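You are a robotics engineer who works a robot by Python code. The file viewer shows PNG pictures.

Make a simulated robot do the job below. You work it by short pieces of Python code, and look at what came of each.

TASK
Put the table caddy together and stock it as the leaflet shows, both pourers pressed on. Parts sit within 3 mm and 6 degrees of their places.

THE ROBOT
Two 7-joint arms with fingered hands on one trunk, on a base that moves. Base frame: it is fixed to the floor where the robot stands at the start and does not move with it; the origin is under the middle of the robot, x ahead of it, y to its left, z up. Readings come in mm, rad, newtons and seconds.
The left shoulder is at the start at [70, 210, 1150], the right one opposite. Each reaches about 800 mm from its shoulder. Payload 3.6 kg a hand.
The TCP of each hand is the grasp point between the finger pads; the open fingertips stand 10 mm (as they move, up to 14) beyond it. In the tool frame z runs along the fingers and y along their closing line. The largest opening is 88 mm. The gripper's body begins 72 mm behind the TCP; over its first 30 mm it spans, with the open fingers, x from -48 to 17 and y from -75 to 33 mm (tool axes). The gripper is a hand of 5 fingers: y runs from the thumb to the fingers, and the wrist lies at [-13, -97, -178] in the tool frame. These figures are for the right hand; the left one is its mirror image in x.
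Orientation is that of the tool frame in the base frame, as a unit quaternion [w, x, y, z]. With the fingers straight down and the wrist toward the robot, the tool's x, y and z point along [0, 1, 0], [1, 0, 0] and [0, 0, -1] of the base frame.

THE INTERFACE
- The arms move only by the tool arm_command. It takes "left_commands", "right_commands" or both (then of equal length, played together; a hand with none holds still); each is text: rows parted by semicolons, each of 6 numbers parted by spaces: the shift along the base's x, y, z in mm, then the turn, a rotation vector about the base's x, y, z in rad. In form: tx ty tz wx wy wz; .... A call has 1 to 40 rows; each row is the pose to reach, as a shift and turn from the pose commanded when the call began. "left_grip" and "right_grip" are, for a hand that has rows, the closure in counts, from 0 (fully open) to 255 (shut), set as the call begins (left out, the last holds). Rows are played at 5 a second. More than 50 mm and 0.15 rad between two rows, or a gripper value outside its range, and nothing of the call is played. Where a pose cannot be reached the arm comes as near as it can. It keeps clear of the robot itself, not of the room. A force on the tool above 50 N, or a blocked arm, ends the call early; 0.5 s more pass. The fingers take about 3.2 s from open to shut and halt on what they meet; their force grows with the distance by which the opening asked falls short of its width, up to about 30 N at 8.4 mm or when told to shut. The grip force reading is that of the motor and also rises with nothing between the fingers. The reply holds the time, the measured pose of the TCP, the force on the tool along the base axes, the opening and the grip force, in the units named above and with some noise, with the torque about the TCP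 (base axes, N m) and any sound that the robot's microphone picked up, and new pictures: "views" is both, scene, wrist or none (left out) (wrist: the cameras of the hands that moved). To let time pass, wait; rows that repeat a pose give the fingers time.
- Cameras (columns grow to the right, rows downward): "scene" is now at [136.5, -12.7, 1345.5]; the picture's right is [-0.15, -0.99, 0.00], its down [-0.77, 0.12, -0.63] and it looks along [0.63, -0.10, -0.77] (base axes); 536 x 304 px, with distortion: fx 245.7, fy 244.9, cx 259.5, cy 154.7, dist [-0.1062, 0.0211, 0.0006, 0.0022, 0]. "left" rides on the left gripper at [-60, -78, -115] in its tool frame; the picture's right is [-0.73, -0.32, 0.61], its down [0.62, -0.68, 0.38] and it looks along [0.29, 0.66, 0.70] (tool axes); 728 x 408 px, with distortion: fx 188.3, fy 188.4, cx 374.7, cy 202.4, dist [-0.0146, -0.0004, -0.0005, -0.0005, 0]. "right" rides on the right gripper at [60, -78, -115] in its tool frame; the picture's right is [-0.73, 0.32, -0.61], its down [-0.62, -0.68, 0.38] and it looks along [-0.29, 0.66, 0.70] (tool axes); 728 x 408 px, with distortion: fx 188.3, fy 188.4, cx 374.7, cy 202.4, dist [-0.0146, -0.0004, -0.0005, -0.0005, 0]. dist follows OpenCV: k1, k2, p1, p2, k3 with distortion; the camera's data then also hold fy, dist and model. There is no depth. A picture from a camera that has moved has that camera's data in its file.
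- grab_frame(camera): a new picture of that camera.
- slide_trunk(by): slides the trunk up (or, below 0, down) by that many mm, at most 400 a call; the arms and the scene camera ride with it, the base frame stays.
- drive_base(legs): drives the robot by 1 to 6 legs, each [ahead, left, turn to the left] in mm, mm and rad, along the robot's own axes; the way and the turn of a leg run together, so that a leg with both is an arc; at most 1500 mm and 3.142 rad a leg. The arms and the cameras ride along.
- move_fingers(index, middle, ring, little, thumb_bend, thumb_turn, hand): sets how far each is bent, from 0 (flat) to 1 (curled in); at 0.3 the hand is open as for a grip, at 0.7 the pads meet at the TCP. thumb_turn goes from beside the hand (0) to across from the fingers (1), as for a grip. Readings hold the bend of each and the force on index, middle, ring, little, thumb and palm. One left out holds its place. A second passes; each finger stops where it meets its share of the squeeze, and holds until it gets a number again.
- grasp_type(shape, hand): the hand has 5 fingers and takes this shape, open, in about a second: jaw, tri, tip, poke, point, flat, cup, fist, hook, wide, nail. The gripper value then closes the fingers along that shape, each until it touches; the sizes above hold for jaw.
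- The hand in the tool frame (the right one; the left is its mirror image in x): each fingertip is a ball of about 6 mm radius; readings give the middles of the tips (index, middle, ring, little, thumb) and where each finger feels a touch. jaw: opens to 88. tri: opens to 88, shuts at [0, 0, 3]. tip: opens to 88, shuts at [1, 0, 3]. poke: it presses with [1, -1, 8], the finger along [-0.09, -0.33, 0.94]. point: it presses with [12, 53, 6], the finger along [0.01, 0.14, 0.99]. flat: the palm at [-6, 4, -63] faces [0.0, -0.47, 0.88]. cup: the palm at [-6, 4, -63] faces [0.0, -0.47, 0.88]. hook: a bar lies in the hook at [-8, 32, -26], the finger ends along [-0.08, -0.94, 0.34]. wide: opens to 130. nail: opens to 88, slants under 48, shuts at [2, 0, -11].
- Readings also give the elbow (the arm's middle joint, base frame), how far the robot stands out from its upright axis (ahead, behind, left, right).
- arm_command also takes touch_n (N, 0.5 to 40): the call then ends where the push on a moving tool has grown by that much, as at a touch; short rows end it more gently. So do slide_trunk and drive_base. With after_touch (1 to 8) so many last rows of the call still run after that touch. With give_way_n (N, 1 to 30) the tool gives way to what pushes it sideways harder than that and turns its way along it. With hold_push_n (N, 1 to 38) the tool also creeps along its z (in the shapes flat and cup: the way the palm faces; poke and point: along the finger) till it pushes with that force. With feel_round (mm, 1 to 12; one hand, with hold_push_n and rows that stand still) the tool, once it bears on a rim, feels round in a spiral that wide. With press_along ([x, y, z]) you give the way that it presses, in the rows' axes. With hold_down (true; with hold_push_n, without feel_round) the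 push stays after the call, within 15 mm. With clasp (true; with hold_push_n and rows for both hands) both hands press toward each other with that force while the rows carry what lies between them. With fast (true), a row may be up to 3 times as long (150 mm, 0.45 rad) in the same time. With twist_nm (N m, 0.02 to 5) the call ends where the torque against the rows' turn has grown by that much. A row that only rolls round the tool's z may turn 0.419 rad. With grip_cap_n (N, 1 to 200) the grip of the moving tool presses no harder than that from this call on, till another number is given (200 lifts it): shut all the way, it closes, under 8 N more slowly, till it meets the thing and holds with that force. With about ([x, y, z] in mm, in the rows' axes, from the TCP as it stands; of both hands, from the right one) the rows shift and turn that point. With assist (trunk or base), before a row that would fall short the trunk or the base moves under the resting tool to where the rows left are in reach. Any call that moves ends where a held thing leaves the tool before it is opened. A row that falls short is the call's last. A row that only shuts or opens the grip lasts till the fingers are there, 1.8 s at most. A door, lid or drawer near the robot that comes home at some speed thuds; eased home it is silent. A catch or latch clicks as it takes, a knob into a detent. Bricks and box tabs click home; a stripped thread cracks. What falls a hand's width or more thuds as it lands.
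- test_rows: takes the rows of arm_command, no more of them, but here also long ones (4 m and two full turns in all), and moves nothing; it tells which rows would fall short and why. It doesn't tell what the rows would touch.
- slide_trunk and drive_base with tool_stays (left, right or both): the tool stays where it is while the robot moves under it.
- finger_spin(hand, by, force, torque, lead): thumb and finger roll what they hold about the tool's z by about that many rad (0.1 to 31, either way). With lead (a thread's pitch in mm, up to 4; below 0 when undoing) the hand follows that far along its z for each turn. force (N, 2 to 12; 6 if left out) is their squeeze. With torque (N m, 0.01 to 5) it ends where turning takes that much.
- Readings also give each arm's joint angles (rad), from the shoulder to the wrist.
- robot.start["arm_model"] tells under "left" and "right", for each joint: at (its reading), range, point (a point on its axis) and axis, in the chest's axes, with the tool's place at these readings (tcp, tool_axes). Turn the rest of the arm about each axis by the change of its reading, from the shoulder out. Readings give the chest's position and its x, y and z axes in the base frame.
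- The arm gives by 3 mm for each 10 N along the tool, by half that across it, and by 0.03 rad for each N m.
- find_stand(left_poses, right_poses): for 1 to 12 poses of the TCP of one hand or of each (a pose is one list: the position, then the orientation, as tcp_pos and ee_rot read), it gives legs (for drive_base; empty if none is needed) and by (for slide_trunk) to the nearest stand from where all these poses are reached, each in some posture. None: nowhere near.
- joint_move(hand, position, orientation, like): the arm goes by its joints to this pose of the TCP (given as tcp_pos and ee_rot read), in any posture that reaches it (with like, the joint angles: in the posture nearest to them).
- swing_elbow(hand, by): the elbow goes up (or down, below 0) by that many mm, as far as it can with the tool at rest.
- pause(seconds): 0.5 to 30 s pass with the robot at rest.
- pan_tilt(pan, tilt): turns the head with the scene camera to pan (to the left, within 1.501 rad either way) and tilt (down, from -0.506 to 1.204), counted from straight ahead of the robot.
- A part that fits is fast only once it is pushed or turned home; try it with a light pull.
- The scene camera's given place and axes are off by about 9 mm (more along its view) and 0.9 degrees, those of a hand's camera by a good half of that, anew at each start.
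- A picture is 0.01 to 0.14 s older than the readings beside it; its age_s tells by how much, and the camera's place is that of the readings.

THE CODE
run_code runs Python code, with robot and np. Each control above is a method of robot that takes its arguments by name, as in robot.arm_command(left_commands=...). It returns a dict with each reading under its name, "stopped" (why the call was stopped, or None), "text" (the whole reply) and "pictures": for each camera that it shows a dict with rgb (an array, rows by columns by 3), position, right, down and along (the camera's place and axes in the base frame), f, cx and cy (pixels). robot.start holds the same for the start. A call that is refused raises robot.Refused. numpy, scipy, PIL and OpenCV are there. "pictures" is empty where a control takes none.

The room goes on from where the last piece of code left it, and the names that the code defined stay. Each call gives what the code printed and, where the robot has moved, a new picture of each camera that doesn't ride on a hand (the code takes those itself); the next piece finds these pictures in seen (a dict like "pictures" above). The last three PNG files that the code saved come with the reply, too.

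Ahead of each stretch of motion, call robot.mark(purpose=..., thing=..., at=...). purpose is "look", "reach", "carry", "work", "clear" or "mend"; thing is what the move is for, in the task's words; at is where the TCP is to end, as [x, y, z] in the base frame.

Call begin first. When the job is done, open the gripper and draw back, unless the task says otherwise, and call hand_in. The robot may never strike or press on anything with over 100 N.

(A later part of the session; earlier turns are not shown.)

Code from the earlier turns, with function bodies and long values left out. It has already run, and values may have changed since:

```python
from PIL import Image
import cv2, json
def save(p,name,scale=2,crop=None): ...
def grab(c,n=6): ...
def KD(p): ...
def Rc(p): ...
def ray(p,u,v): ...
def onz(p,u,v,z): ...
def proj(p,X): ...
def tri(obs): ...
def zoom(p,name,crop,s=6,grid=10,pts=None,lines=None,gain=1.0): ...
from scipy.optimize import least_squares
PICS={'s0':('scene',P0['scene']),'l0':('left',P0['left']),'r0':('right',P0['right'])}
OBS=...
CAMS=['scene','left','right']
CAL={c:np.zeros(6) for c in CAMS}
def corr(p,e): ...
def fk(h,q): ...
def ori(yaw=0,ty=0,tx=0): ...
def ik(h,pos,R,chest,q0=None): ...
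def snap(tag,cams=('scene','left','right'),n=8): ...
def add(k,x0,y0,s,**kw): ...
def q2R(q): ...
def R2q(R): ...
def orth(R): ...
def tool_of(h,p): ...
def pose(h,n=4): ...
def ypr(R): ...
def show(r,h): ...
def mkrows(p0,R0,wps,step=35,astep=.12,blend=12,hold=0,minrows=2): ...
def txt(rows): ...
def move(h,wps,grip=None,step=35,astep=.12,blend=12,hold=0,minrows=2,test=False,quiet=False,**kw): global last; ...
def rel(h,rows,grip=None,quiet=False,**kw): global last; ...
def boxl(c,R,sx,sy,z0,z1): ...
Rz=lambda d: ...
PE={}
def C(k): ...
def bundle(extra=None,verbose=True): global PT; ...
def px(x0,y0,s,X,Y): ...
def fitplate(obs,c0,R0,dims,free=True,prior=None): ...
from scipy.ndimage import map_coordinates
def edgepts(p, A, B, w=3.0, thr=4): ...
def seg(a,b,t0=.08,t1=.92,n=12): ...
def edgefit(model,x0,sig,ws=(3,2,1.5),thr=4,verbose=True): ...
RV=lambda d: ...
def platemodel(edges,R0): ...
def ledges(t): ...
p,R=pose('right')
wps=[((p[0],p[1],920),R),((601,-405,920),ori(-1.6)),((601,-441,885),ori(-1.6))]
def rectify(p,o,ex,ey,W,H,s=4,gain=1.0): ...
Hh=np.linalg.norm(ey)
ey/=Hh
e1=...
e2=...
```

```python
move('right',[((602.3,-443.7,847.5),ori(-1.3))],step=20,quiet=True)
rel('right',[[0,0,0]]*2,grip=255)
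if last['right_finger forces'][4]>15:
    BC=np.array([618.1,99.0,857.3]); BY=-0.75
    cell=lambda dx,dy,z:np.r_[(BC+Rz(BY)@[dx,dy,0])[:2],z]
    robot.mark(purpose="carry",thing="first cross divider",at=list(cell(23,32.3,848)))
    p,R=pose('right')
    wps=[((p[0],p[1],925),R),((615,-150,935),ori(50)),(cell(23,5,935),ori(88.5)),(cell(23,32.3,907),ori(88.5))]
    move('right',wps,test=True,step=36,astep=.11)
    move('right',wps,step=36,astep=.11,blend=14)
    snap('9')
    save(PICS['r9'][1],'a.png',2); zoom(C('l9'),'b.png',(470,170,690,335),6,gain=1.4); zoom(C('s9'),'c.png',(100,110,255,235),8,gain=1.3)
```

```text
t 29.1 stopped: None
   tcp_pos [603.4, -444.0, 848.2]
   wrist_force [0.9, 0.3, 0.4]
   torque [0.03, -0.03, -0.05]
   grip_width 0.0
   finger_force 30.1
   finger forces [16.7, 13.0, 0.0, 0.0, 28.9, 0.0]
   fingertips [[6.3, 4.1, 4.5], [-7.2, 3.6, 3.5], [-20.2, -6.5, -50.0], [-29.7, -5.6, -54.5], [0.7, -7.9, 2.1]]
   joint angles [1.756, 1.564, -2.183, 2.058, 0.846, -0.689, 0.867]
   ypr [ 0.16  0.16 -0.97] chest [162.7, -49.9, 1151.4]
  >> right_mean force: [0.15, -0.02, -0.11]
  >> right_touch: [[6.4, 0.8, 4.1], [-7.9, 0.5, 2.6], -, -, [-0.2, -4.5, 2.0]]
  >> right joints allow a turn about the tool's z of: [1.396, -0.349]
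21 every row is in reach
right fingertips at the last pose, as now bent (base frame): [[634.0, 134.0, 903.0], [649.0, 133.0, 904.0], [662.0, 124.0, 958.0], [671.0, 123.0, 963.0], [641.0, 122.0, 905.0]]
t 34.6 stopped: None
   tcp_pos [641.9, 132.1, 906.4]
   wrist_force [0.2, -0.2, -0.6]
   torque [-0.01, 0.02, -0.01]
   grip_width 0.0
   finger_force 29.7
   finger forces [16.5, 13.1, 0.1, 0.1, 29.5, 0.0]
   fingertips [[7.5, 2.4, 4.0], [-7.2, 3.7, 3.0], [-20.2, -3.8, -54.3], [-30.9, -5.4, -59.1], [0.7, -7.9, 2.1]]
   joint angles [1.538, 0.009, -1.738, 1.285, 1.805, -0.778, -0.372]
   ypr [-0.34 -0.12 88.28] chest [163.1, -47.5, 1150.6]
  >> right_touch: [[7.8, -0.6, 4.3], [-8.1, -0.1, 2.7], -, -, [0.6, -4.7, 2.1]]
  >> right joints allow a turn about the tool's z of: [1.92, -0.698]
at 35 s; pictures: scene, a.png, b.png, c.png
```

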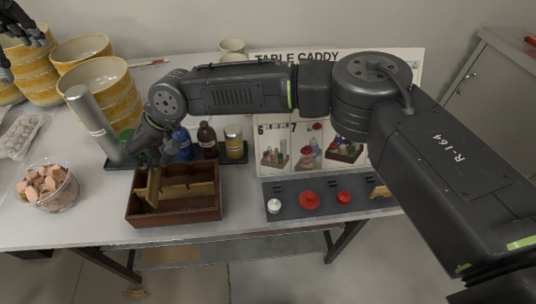

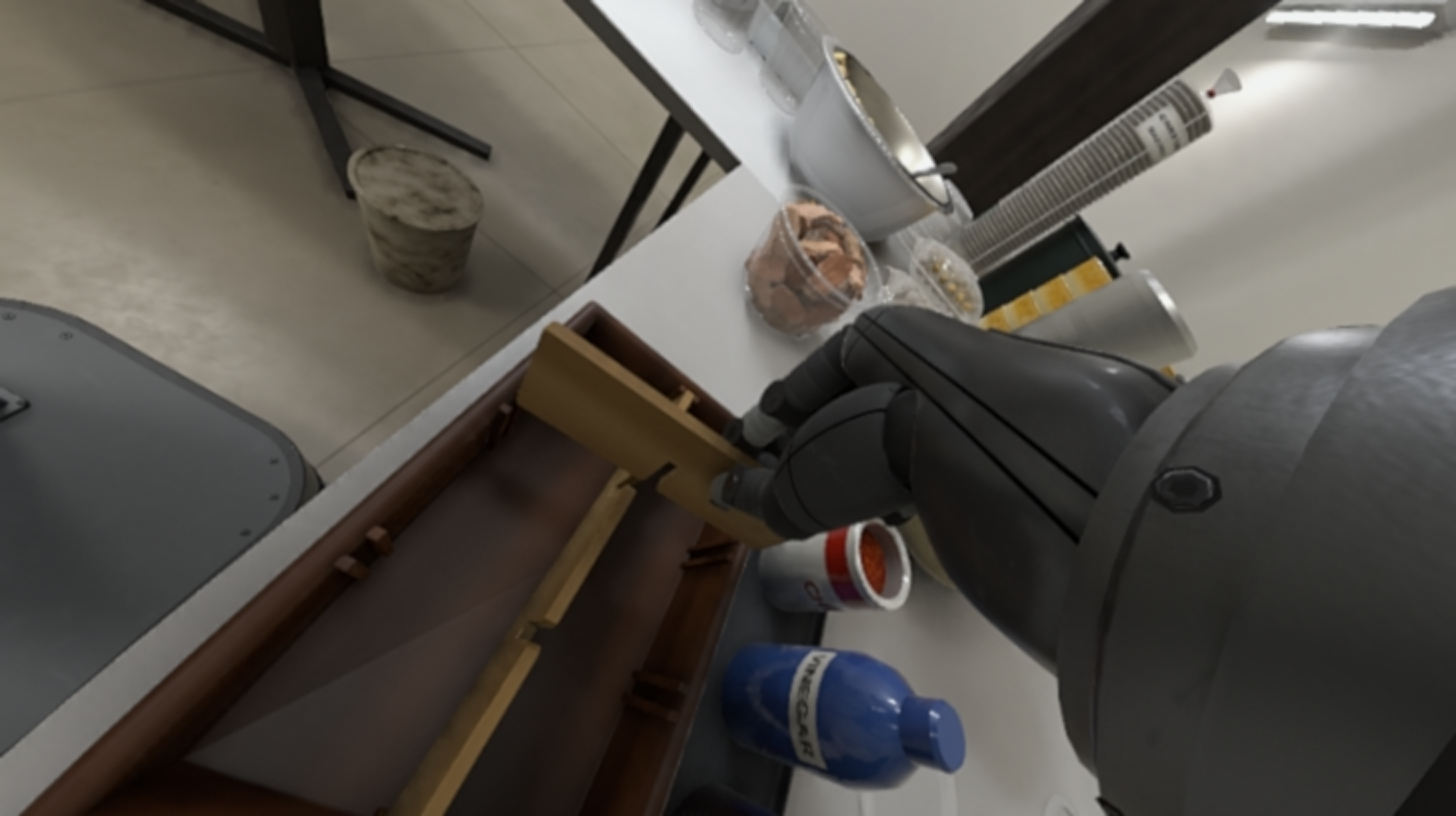

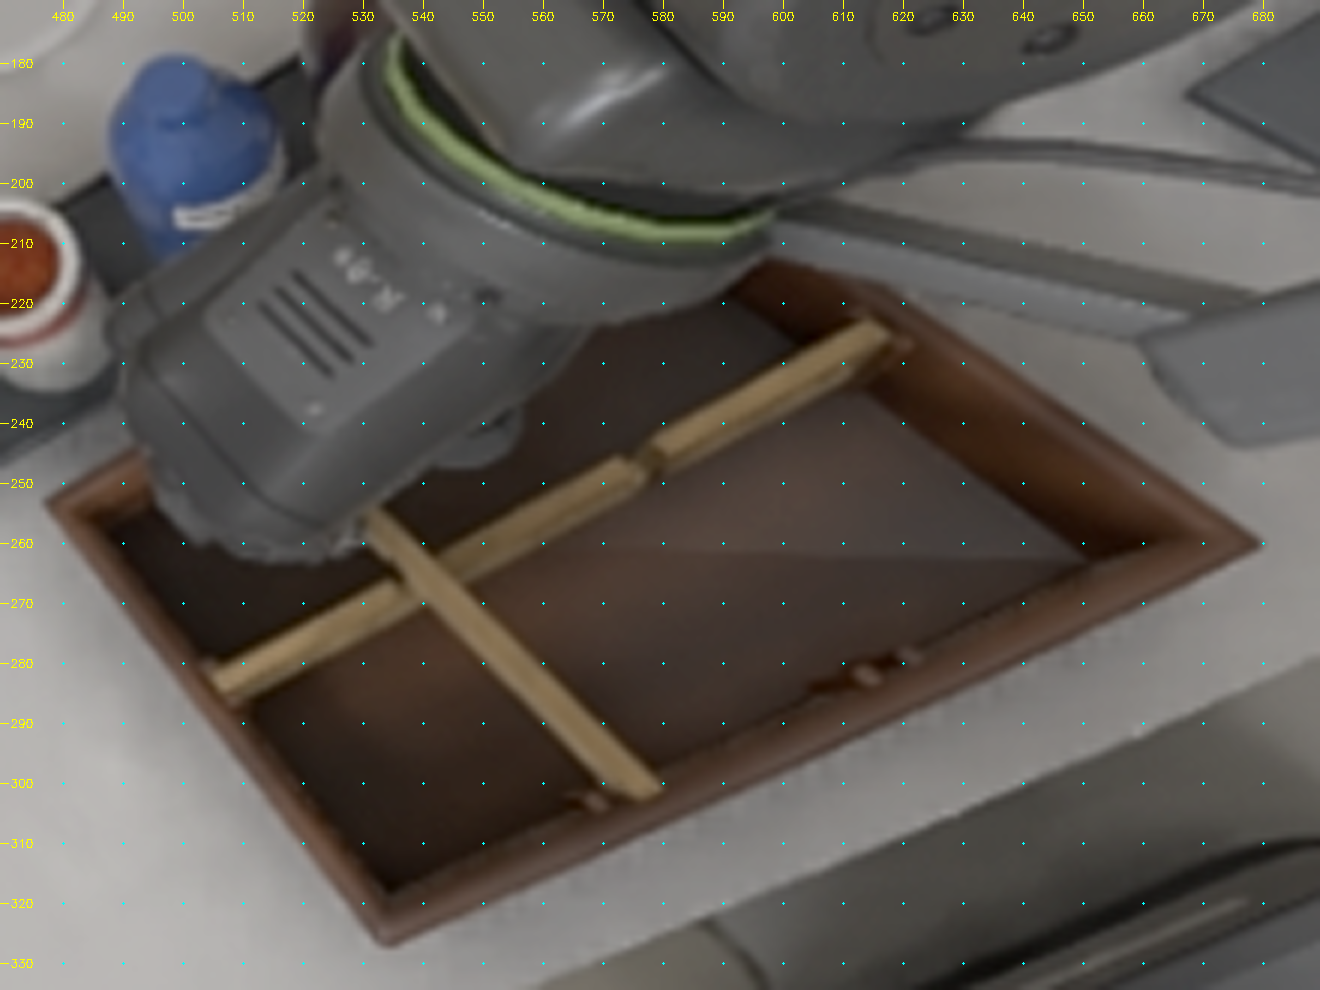

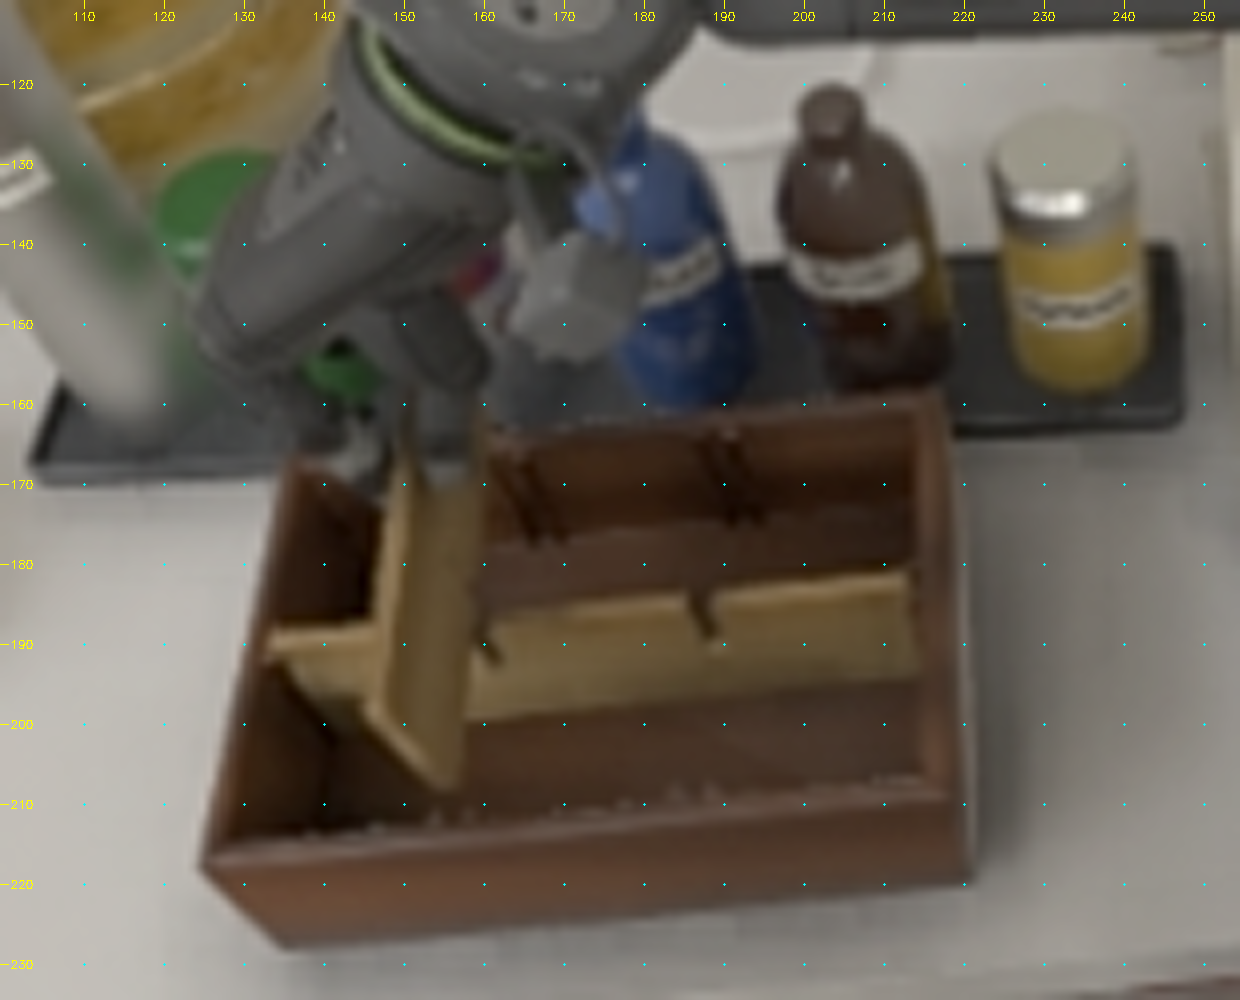

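```python
def samp(p,uv):
    im=p['rgb'].astype(float); return np.stack([map_coordinates(im[:,:,c],[uv[:,1],uv[:,0]],order=1,mode='nearest') for c in range(3)],1)
isbrown=lambda c:(c[:,0]>1.17*c[:,1])&(c[:,0]<2.3*c[:,1])&(c[:,0]<135)&(c[:,0]>14)
isgrey=lambda c:(c.max(1)<1.22*c.min(1)+3)&(c.min(1)>70)
iswood=lambda c:(c[:,0]>1.4*c[:,2])&(c[:,0]<1.42*c[:,1])&(c[:,0]>62)
SH=np.array([136.,202.,55.,2.5,0.])  # W(x), L(y), H, r, rim above rib top
def boxedges(cam,bc,by,sh,ndiv=0):
    W,L,H,r,dz=sh; R=Rz(by); c=R.T@(cam-bc); out=[]; h=np.array([W/2,L/2])
    def sil(a,b,kind,r,n,cen=np.array([0,0,-H/2]),t=(.04,.96)):
        a=np.array(a,float);b=np.array(b,float);nn=np.cross(b-a,a-c);nn/=np.linalg.norm(nn)
        if nn@(a-cen)<0: nn=-nn
        A,B=seg(bc+R@(a+r*nn),bc+R@(b+r*nn),t[0],t[1],n); out.append((kind,A,B,R@nn))
    for ax in(0,1):
        for s in(1,-1):
            z=dz-r if s*c[ax]<h[ax] else dz-H+r
            a=np.array([0,0,z]);b=a.copy();a[ax]=b[ax]=s*(h[ax]-r);a[1-ax]=-h[1-ax];b[1-ax]=h[1-ax]
            sil(a,b,'box',r,24)
    for sx in(1,-1):
        for sy in(1,-1):
            sil([sx*(h[0]-r),sy*(h[1]-r),dz],[sx*(h[0]-r),sy*(h[1]-r),dz-H],'box' if (sx*c[0]>h[0])!=(sy*c[1]>h[1]) else None,r,7,t=(.15,.85))
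    if ndiv>=1:
        x=-2.5*np.sign(c[0]); sil([x,-92,0],[x,92,0],'wood',0,30,np.array([0,0,-25.]))
    for y in [32.3,-32.3][:max(0,ndiv-1)]:
        yy=y-2.5*np.sign(c[1]-y); sil([-60,yy,0],[60,yy,0],'wood',0,20,np.array([0,y,-25.]))
    return out
def findedges(p,edges,w):
    res=[]
    for kind,A,B,nn in edges:
        e=edgepts(p,A,B,w,3) if kind and (((A-p['position'])@p['along'])>10).all() else []
        if e:
            q=np.array([q for _,q,_ in e]);n=np.array([n for _,_,n in e]);I=np.array([i for i,_,_ in e])
            sg=np.sign(((proj(p,A[I]+nn)-proj(p,A[I]))*n).sum(1))[:,None]
            if kind=='box': ci=samp(p,q-2*sg*n);co=samp(p,q+2.5*sg*n); ok=isbrown(ci)&isgrey(co)
            else: ci=samp(p,q-1.3*sg*n);co=samp(p,q+2.5*sg*n); ok=iswood(ci)&(co[:,1]<.72*ci[:,1])
            res.append((I[ok],q[ok],n[ok]))
        else: res.append((np.zeros(0,int),np.zeros((0,2)),np.zeros((0,2))))
    return res
def fitbox(keys,bc,by,ndiv=0,shape=False,ws=(4,2,1.5),psig=(.8,.002),zs=.5):
    global SH
    sp=np.array([psig[0]]*3+[psig[1]]*3); base={k:corr(PICS[k][1],CAL[PICS[k][0]]) for k in keys}
    x0=np.concatenate([bc,[by],SH]+[np.zeros(6) for k in keys]); sig=np.concatenate([[4,4,zs,2],np.array([2,2,2,1,1])*(1 if shape else .01)]+[sp]*len(keys)); x=x0.copy()
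    for j,k in enumerate(keys): x[9+6*j:15+6*j]=PE.get(k,np.zeros(6))
    for w in ws:
        xb=x.copy()
        E=[findedges(corr(base[k],x[9+6*j:15+6*j]),boxedges(base[k]['position'],x[:3],x[3],x[4:9],ndiv),w) for j,k in enumerate(keys)]
        def f(x,split=False):
            rs=[]
            for j,k in enumerate(keys):
                p=corr(base[k],x[9+6*j:15+6*j]); M=boxedges(base[k]['position'],x[:3],x[3],x[4:9],ndiv)
                A=np.concatenate([m[1][e[0]] for m,e in zip(M,E[j])]); wt=np.concatenate([np.full(len(e[0]),.6 if m[0]=='box' else 1.) for m,e in zip(M,E[j])])
                rs.append(((proj(p,A)-np.concatenate([e[1] for e in E[j]]))*np.concatenate([e[2] for e in E[j]])).sum(1)/wt if len(A) else np.zeros(0))
            return rs if split else np.concatenate(rs+[(x-x0)/sig])
        x=least_squares(f,x,loss='soft_l1',x_scale=sig,max_nfev=12).x
    for j,k in enumerate(keys): PE[k]=x[9+6*j:15+6*j]
    if shape: SH=x[4:9]
    print('box',x[:4].round(2),x[4:9].round(2),{k:(len(r),round(float(np.sqrt((r**2).mean())*.6),2) if len(r) else 0,PE[k][:3].round(1).tolist()) for k,r in zip(keys,f(x,True))})
    return x[:3],x[3]
PEb=dict(PE)
b0,y0=fitbox(['s0','l0','r0','s1','l1','r1','r2','r4','l4','r5'],np.array([618.3,96.6,857.3]),-.85,shape=True,zs=.01)
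BC,BY=fitbox(['r7','s8','l8','s9','l9','r9'],BC,BY,ndiv=1)
def ribpts(): return [BC+Rz(BY)@[sx*59.8,y+d,0] for sx in(1,-1) for y in(32.3,-32.3) for d in(4.8,-4.8)]+[BC+Rz(BY)@[d,s*92,0] for s in(1,-1) for d in(4.8,-4.8)]
def cedges(t): return [('r'+t,(-1,1,-1),(-1,-1,-1),.03,.45,14),('r'+t,(-1,1,-1),(-1,-1,-1),.55,.97,12),('r'+t,(-1,1,0),(-1,1,-1)),('r'+t,(-1,-1,0),(-1,-1,-1),.65,.92,4),('r'+t,(1,1,0),(1,-1,0),.03,.58,16),
 ('s'+t,(-1,1,-1),(-1,-1,-1),.05,.25,5),('s'+t,(-1,1,-1),(-1,-1,-1),.55,.9,6),('s'+t,(1,1,0),(1,1,-1),.2,.8,6),('s'+t,(1,1,0),(1,-1,0),.28,.6,6),
 ('l'+t,(-1,1,0),(-1,-1,0),.03,.42,12),('l'+t,(1,1,-1),(1,-1,-1),.05,.45,12)]
x=edgefit(platemodel(cedges('9'),Rz(90)),[618.5,129.5,916.5,0,0,0,5,122.8,50.2],[3,3,3,4,3,3,.1,.5,.3],ws=(4,3,2,1.5),thr=2.5)
dc,dR,dd=x[:3],RV(x[3:6])@Rz(90),x[6:]
for sy in (1,-1): print('bottom end',dc+dR@[0,sy*dd[1]/2,-dd[2]],cell(-sy*61.4,32.3,857))
L=boxl(dc,dR,dd[0],dd[1],-dd[2],0); ribs=ribpts()
zoom(C('r9'),'a.png',(150,140,420,380),6,gain=2,pts=ribs,lines=L,grid=0)
zoom(C('l9'),'b.png',(470,170,660,335),6,gain=1.4,lines=L,pts=ribs,grid=0); zoom(C('s9'),'c.png',(110,140,240,235),8,gain=1.7,lines=L,pts=ribs,grid=0)
```

```text
box [618.43  96.8  857.3   -0.89] [138.16 201.61  53.22  -3.84  -0.95] {'s0': (79, 0.15, [-0.1, 0.1, -0.6]), 'l0': (83, 0.23, [-0.5, 0.0, -1.1]), 'r0': (51, 0.17, [-0.4, -0.2, -0.3]), 's1': (57, 0.23, [-0.4, -0.0, -0.0]), 'l1': (74, 0.11, [1.1, 0.1, 1.0]), 'r1': (26, 0.5, [-0.1, -0.6, 0.3]), 'r2': (0, 0, [-0.0, -0.0, -0.0]), 'r4': (65, 0.4, [0.7, 0.1, -0.1]), 'l4': (49, 0.1, [0.0, -0.2, 0.2]), 'r5': (67, 0.48, [0.6, 0.6, 0.1])}
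box [618.08  98.97 857.65  -0.71] [138.16 201.61  53.22  -3.84  -0.96] {'r7': (81, 0.52, [0.1, 0.4, -1.2]), 's8': (84, 0.23, [-0.4, 0.1, 0.0]), 'l8': (104, 0.21, [2.5, 0.6, 0.5]), 's9': (77, 0.18, [-0.3, 0.0, -0.1]), 'l9': (88, 0.23, [0.8, -0.2, 0.4]), 'r9': (39, 0.05, [1.1, 0.2, -0.1])}
r9 n14 -0.05/0.19 | r9 n12 0.05/0.36 | r9 n11 -0.14/1.33 | r9 n4 0.06/0.37 | r9 n16 0.06/0.15 | s9 n0 0.00/0.00 | s9 n1 -1.11/0.00 | s9 n6 -0.35/0.20 | s9 n2 -0.52/0.13 | l9 n12 -0.04/0.11 | l9 n12 0.15/0.09
x [619.65 131.94 913.47  -2.99  -2.38   0.57   5.67 126.47  50.46] 
sd [0.63 0.23 0.4  0.23 0.54 0.29 0.21 0.83 0.45]
bottom end [558.57406    128.62393412 860.51711912] [557.08027182 132.02858479 857.        ]
bottom end [684.92844095 130.01223529 865.72727435] [679.87090504 130.51188073 857.        ]
at 35 s; pictures: a.png, b.png, c.png
```

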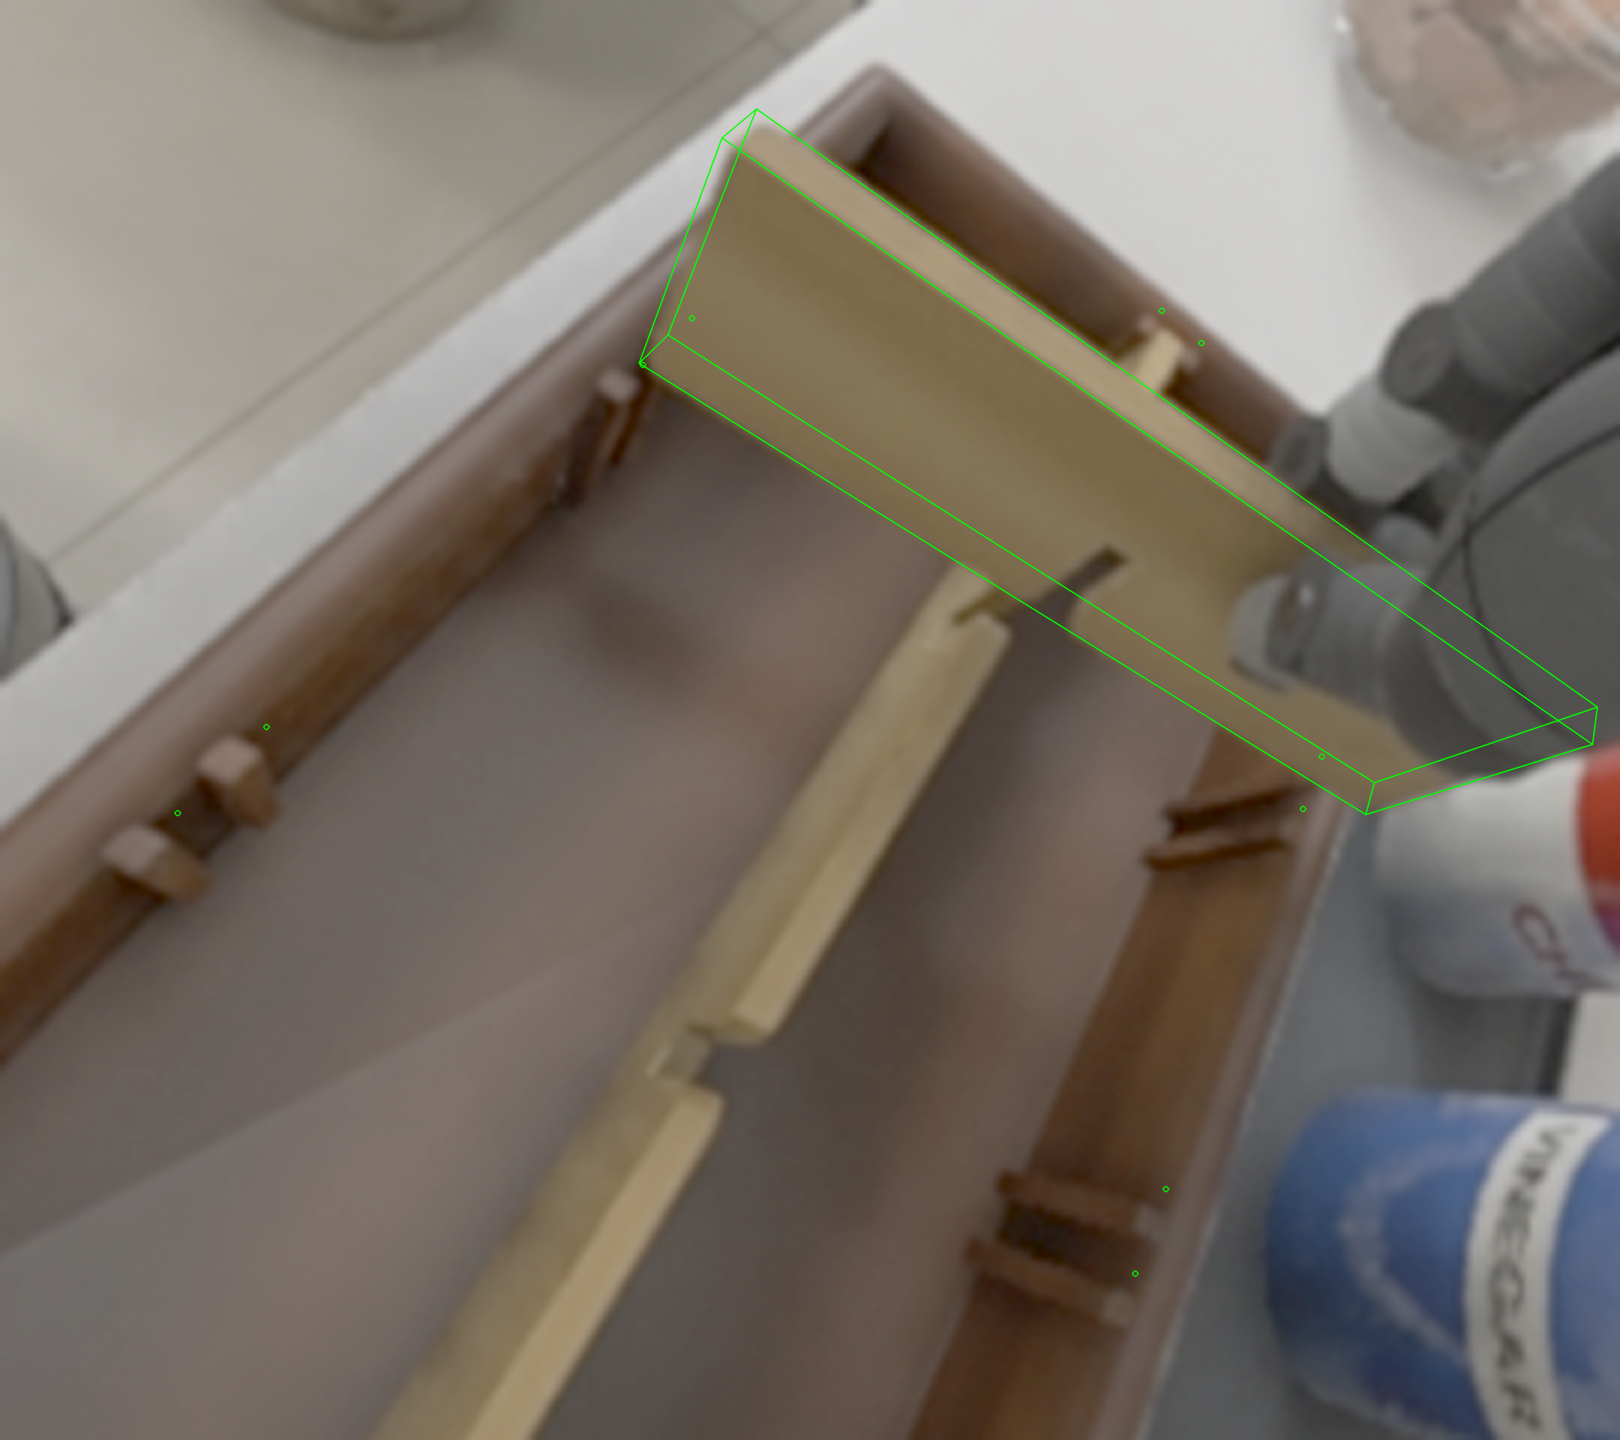

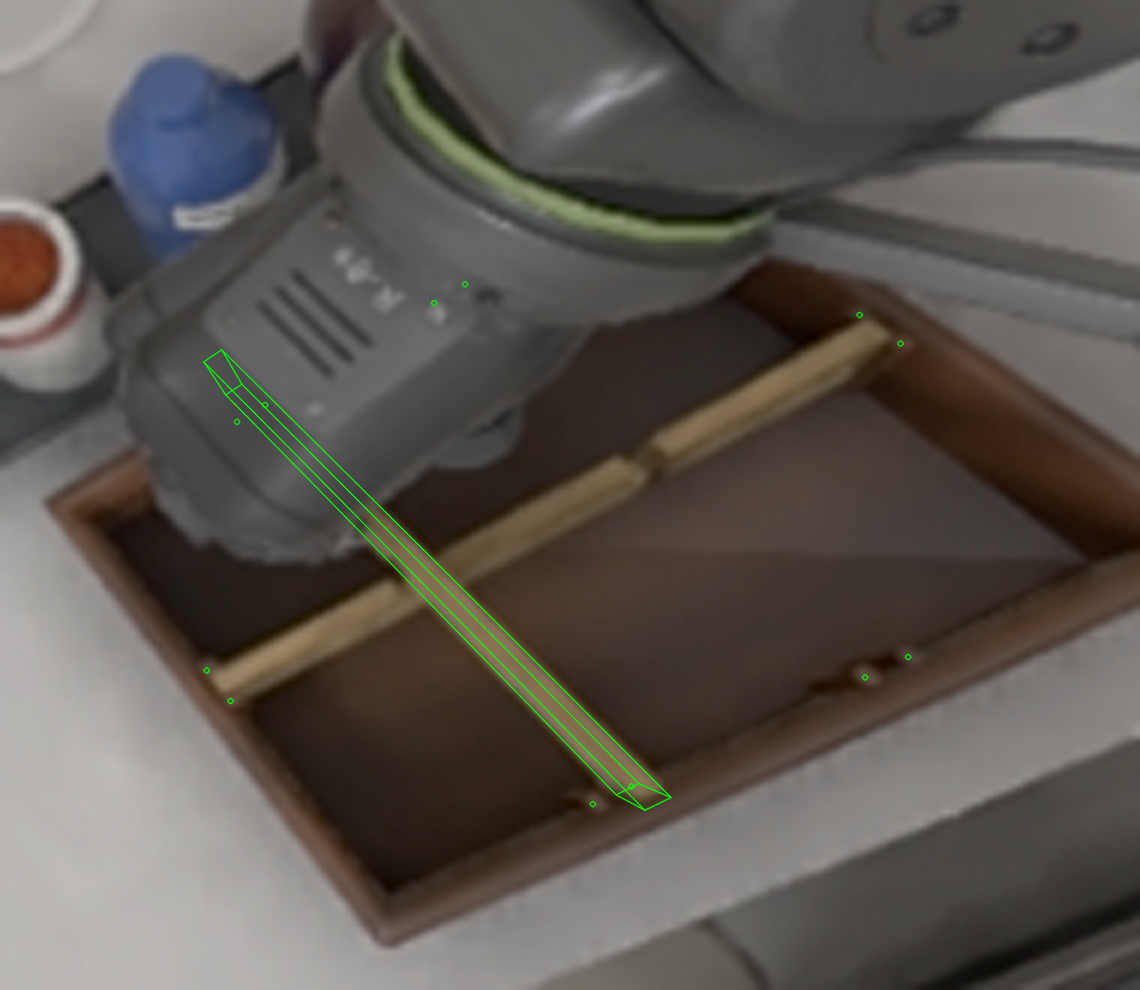

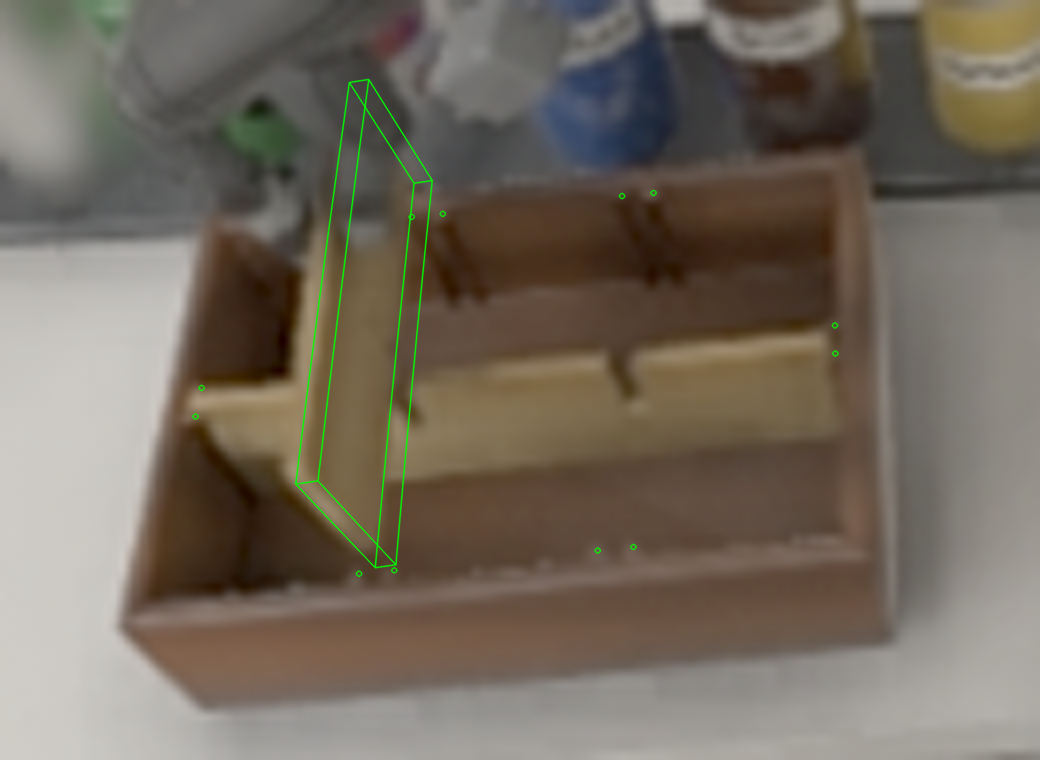

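```python
add('r7',100,20,4,n1a=(769,1116),n1b=(842,1152),n2a=(1158,1306),n2b=(1201,1327),ribLn=(646,541),ribRn=(1405,1108),chili=(1151,270))
add('r9',150,140,6,n1b=(619,384),n2a=(227,763),n2b=(131,851),f2a=(1149,1221),f2b=(1120,1307),ribLn=(1149,323),ribLf=(1187,358))
add('r9',0,0,2,blue=(950,737),chili=(885,565))
add('r5',220,130,6,ribLn=(145,392),n1a=(261,1043),n1b=(339,1082),n2a=(730,1260),n2b=(790,1288))
add('l9',470,170,6,n1a=(596,801),n2a=(867,675),n2b=(908,656),ribLf=(209,668),ribLn=(234,701),ribRn=(902,344),blue=(173,86))
add('s9',100,110,8,soy=(831,108),ses=(1063,161))
for n in('f1a','f1b'): OBS['r4'].pop(n,None)
OBS['r1'].pop('f1a',None);OBS['r1'].pop('f2a',None)
EP={k:('A' if int(k[1:])<=5 else 'B') for k in OBS}
def ribloc(n,g):
    ax,ay,d,ly=g
    if n[:3]=='rib': return np.array([d if n[4]=='f' else -d, ly if n[3]=='L' else -ly,0])
    if n[:2] in('n1','n2','f1','f2'): return np.array([ax if n[0]=='f' else -ax,(ay if n[1]=='1' else -ay)+(d if n[2]=='a' else -d),0])
G=np.array([59.8,32.3,4.8,92]); BP={'A':np.array([618.3,96.6,-.85]),'B':np.array([618,99,-.75])}
def fproj(p,X):
    Xc=(np.atleast_2d(X)-p['position'])@Rc(p); a=Xc[:,0]/Xc[:,2];b=Xc[:,1]/Xc[:,2];r2=a*a+b*b;k1,k2,p1,p2,k3=p['dist'];f=1+k1*r2+k2*r2*r2
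    return np.stack([(a*f+2*p1*a*b+p2*(r2+2*a*a))*p['f']+p['cx'],(b*f+p1*(r2+2*b*b)+2*p2*a*b)*p['fy']+p['cy']],1)
proj=lambda p,X:fproj(p,np.array(X,float))
def bundle2():
    global PT,G,BZ
    isr=lambda n:ribloc(n,G) is not None
    names=sorted({n for k in OBS for n in OBS[k] if not isr(n) and sum(n in OBS[j] for j in OBS)>1 and not (n[0]=='b' and n!='blue')}); ks=list(OBS); eps=sorted(set(EP.values()))
    X0=[tri([(C(k),*OBS[k][n]) for k in OBS if n in OBS[k]])[0] for n in names]
    sig={'scene':np.array([5,5,9,.009,.009,.009]),'left':np.array([2.5,2.5,4,.005,.005,.005])};sig['right']=sig['left']
    sp=np.array([.7,.7,.7,.002,.002,.002]); o=18+6*len(ks); o2=o+5+3*len(eps)
    wt=lambda n:1.2 if n[0]=='m' or n in('lfBL','tray') else (.35 if isr(n) else .5)
    def res(x,split=False):
        cal={c:x[6*i:6*i+6] for i,c in enumerate(CAMS)}; X=dict(zip(names,x[o2:].reshape(-1,3))); g=x[o:o+4]; bz=x[o+4]; bp=dict(zip(eps,x[o+5:o2].reshape(-1,3)))
        r=[cal[c]/sig[c] for c in CAMS]; D={}
        for j,k in enumerate(ks):
            e=x[18+6*j:24+6*j]; r.append(e/sp); b=bp[EP[k]]; R=Rz(b[2])
            q=corr(PICS[k][1],cal[PICS[k][0]]+e); ns=[n for n in OBS[k] if n in X or isr(n)]
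            d=proj(q,[X[n] if n in X else np.array([b[0],b[1],bz])+R@ribloc(n,g) for n in ns])-np.array([OBS[k][n] for n in ns])
            r.append((d/np.array([[wt(n)] for n in ns])).ravel())
            if split: print(k,e[:3].round(1),np.degrees(e[3:]).round(2),{n:v.round(1).tolist() for n,v in zip(ns,d) if np.abs(v).max()>.9})
        return np.concatenate(r)
    s=least_squares(res,np.concatenate([CAL[c] for c in CAMS]+[np.zeros(6) for k in ks]+[G,[857]]+[BP[e] for e in eps]+X0),loss='soft_l1',f_scale=2,x_scale='jac',max_nfev=15)
    for i,c in enumerate(CAMS): CAL[c]=s.x[6*i:6*i+6]
    PE.clear()
    for j,k in enumerate(ks): PE[k]=s.x[18+6*j:24+6*j]
    PT.update(dict(zip(names,s.x[o2:].reshape(-1,3)))); G=s.x[o:o+4]; BZ=s.x[o+4]; BP.update(dict(zip(eps,s.x[o+5:o2].reshape(-1,3))))
    sd=np.sqrt(np.diag(np.linalg.inv(s.jac.T@s.jac))); res(s.x,True)
    for i,c in enumerate(CAMS): print(c,CAL[c].round(4),sd[6*i:6*i+6].round(4))
    print(G,BZ,sd[o+4],BP); print({n:PT[n].round(1).tolist() for n in names})
bundle2()
```

```text
s0 [0.1 0.2 0.1] [-0.07  0.02 -0.1 ] {'mFL': [-0.1, 1.3]}
r0 [-0.1 -0.3 -0.7] [-0.01 -0.08  0.1 ] {'blue': [0.1, 1.0], 'lfBL': [-1.1, 0.3], 'wtip': [-1.3, 0.2], 'ribRn': [1.2, -0.7], 'ribRf': [1.3, -0.9]}
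l0 [ 0.2 -0.1  0.3] [-0.07 -0.01 -0.02] {'n2b': [0.3, -1.1]}
s1 [-0.   0.1 -0. ] [-0.   -0.02  0.02] {'dS1': [-0.5, 1.3]}
r1 [ 0.1 -0.6  0. ] [ 0.05  0.12 -0.01] {'chili': [0.1, -0.9], 'soy': [-0.0, -0.9]}
l1 [0.3 0.  0.2] [0.04 0.02 0.08] {'green': [-0.1, 0.9]}
r2 [ 0.   0.2 -0.3] [ 0.02 -0.05 -0.1 ] {'lfBL': [1.0, -0.0]}
r4 [0.3 0.2 0.8] [-0.    0.06  0.07] {'chili': [0.9, 0.2]}
l4 [-0.3 -0.2 -0.1] [ 0.04 -0.03 -0.  ] {}
s4 [ 0.  -0.1  0.1] [0.01 0.03 0.05] {}
r7 [-0.1  0.4 -0.7] [-0.09 -0.06 -0.02] {}
r9 [ 0.3 -0.3 -0.1] [ 0.04  0.02 -0.04] {'chili': [-0.6, -2.8]}
r5 [-0.3  0.4  1.5] [ 0.01  0.   -0.01] {}
l9 [-0.3  0.  -0.5] [-0.05  0.02 -0.01] {}
s9 [-0.2 -0.1 -0. ] [ 0.04 -0.05 -0.  ] {}
scene [-3.4227  5.9179 17.2631 -0.003  -0.0109 -0.01  ] [2.063  2.8569 2.1226 0.0043 0.0033 0.0024]
left [-1.5407 -2.8678 -1.0335 -0.0044 -0.0009  0.0051] [1.7147 1.609  2.102  0.0029 0.0031 0.0026]
right [ 2.4893  1.6921  4.2336  0.0016 -0.0004 -0.0006] [1.5142 1.112  1.6893 0.0023 0.002  0.0018]
[60.01328333 32.35763261  4.80044108 92.26155318] 855.6838185778801 2.3744650598312274 {'A': array([620.71902584,  94.04946193,  -0.92502926]), 'B': array([619.26586754,  97.06539164,  -0.66498951])}
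{'blue': [756.6, 84.1, 921.3], 'c1L': [605.2, -359.5, 859.4], 'c1R': [601.5, -481.0, 859.3], 'c2L': [555.6, -357.8, 859.3], 'c2R': [551.4, -480.9, 858.4], 'chili': [757.0, 157.5, 885.6], 'dL': [613.5, -119.9, 855.5], 'dR': [607.1, -305.6, 856.7], 'dS1': [610.7, -179.4, 856.0], 'dS2': [608.7, -243.9, 860.0], 'green': [765.0, 216.9, 895.8], 'knob': [570.1, -211.4, 835.6], 'lfBL': [653.7, -98.9, 802.9], 'lfTL': [802.3, -102.9, 1065.4], 'mFL': [639.9, -108.5, 805.2], 'mNL': [535.4, -105.7, 803.6], 'mNR': [524.0, -503.2, 808.0], 'rtip': [562.3, -292.9, 845.7], 'ses': [743.2, -49.7, 897.0], 'soy': [749.1, 17.2, 921.7], 'steel': [768.3, 275.0, 1035.8], 'tray': [734.4, 312.5, 811.2], 'wtip': [565.7, -127.1, 843.9]}
at 35 s; pictures: none, as the robot has not moved
```

```python
OBS['r9'].pop('chili')
add('s9',100,110,8,ribLn=(266,655),ribRf=(916,567),ribRn=(916,590)) if False else None
import inspect
bundle2()
BC=np.r_[BP['B'][:2],BZ]; BY=BP['B'][2]
def ribpts(): return [BC+Rz(BY)@[sx*G[0],y+d,0] for sx in(1,-1) for y in(G[1],-G[1]) for d in(4.8,-4.8)]+[BC+Rz(BY)@[d,s*G[3],0] for s in(1,-1) for d in(4.8,-4.8)]
x=edgefit(platemodel(cedges('9'),Rz(90)),[619.5,130.5,913.5,-2,0,0,5,122.8,50.2],[3,3,3,4,3,3,.1,.5,.3],ws=(4,3,2,1.5),thr=2.5)
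dc,dR,dd=x[:3],RV(x[3:6])@Rz(90),x[6:]
for sy in (1,-1): print('bottom end',dc+dR@[0,sy*dd[1]/2,-dd[2]],cell(-sy*61.4,32.3,BZ))
L=boxl(dc,dR,dd[0],dd[1],-dd[2],0); ribs=ribpts()
p,R=tool_of('right',PICS['r9'][1]); print('in hand',R.T@(dc-p),R.T@(dc+dR@[0,-23,-13]-p))
zoom(C('r9'),'a.png',(150,140,420,380),6,gain=2,pts=ribs,lines=L,grid=0)
zoom(C('l9'),'b.png',(470,170,660,335),6,gain=1.4,lines=L,pts=ribs,grid=0); zoom(C('s9'),'c.png',(110,140,240,235),8,gain=1.7,lines=L,pts=ribs,grid=0)
```

```text
s0 [0.1 0.2 0.1] [-0.06  0.02 -0.1 ] {'mFL': [-0.1, 1.4]}
r0 [-0.  -0.3 -0.7] [ 0.   -0.08  0.1 ] {'blue': [0.3, 0.9], 'lfBL': [-1.1, 0.3], 'wtip': [-1.3, 0.2], 'ribRn': [1.2, -0.6], 'ribRf': [1.3, -0.9]}
l0 [ 0.2 -0.   0.3] [-0.08 -0.01 -0.02] {'green': [-0.2, 0.9], 'n2b': [0.3, -1.1]}
s1 [-0.   0.1 -0. ] [-0.   -0.03  0.02] {'dS1': [-0.5, 1.3]}
r1 [ 0.1 -0.6  0. ] [ 0.07  0.11 -0.02] {}
l1 [0.3 0.1 0.1] [0.02 0.02 0.08] {'green': [-0.1, 1.0]}
r2 [-0.1  0.2 -0.4] [ 0.03 -0.07 -0.1 ] {'lfBL': [1.0, -0.0]}
r4 [0.2 0.3 0.6] [-0.01  0.04  0.07] {}
l4 [-0.3 -0.1 -0.2] [ 0.03 -0.02  0.01] {}
s4 [ 0.  -0.   0.1] [0.01 0.02 0.05] {}
r7 [ 0.1  0.2 -0.3] [-0.1  -0.06 -0.04] {}
r9 [ 0.3 -0.2 -0.1] [ 0.02  0.05 -0.01] {}
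r5 [-0.5  0.5  1.2] [-0.   -0.01 -0.01] {}
l9 [-0.2 -0.1 -0.3] [-0.01 -0.   -0.03] {}
s9 [-0.2 -0.1 -0. ] [ 0.04 -0.05 -0.  ] {}
scene [-3.1654  6.0128 17.0063 -0.0035 -0.0113 -0.0105] [2.0593 2.8578 2.1127 0.0043 0.0033 0.0024]
left [-1.1851 -2.627  -1.2641 -0.0045 -0.0011  0.0049] [1.6974 1.5932 2.0992 0.0029 0.0031 0.0026]
right [ 2.5222  1.9365  4.1328  0.0015 -0.001  -0.0012] [1.5079 1.1075 1.6783 0.0023 0.002  0.0018]
[59.99861671 32.36274909  4.8006654  92.25769421] 855.6554527252864 2.3668675317411854 {'A': array([620.12116076,  94.04566754,  -0.89315163]), 'B': array([619.42282175,  96.79430703,  -0.64870286])}
{'blue': [755.9, 83.9, 921.7], 'c1L': [605.0, -359.6, 859.2], 'c1R': [601.4, -481.2, 859.1], 'c2L': [555.3, -357.9, 859.2], 'c2R': [551.3, -481.1, 858.2], 'chili': [755.8, 157.7, 885.5], 'dL': [613.1, -119.9, 855.5], 'dR': [606.9, -305.6, 856.6], 'dS1': [610.3, -179.4, 855.9], 'dS2': [608.4, -243.9, 859.9], 'green': [764.2, 216.9, 895.8], 'knob': [569.7, -211.4, 835.5], 'lfBL': [653.2, -98.9, 802.9], 'lfTL': [801.9, -102.8, 1065.3], 'mFL': [639.4, -108.5, 805.1], 'mNL': [534.9, -105.8, 803.6], 'mNR': [523.9, -503.4, 807.8], 'rtip': [562.0, -292.9, 845.6], 'ses': [742.7, -49.7, 896.9], 'soy': [748.5, 17.3, 921.7], 'steel': [767.5, 274.9, 1035.8], 'tray': [733.4, 312.4, 811.4], 'wtip': [565.2, -127.1, 843.8]}
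r9 n14 0.01/0.13 | r9 n12 -0.15/0.35 | r9 n9 -0.10/1.19 | r9 n4 0.09/0.46 | r9 n16 -0.00/0.20 | s9 n5 0.37/0.17 | s9 n6 0.63/0.43 | s9 n6 0.37/0.15 | s9 n6 0.52/0.09 | l9 n12 -0.03/0.10 | l9 n12 0.12/0.10
x [620.97 131.18 916.15  -2.4   -1.11   1.34   5.06 125.59  50.24] 
sd [0.63 0.23 0.36 0.19 0.52 0.27 0.1  0.78 0.27]
bottom end [559.20000442 127.58817361 864.78622211] [558.39244988 129.78739281 855.65545273]
bottom end [684.73128808 130.58470419 867.14704352] [681.18457924 128.39708083 855.65545273]
in hand [ 21.56693597  -1.42770944 -10.48190334] [-1.62838413 -0.69004846  2.14477405]
at 35 s; pictures: a.png, b.png, c.png
```

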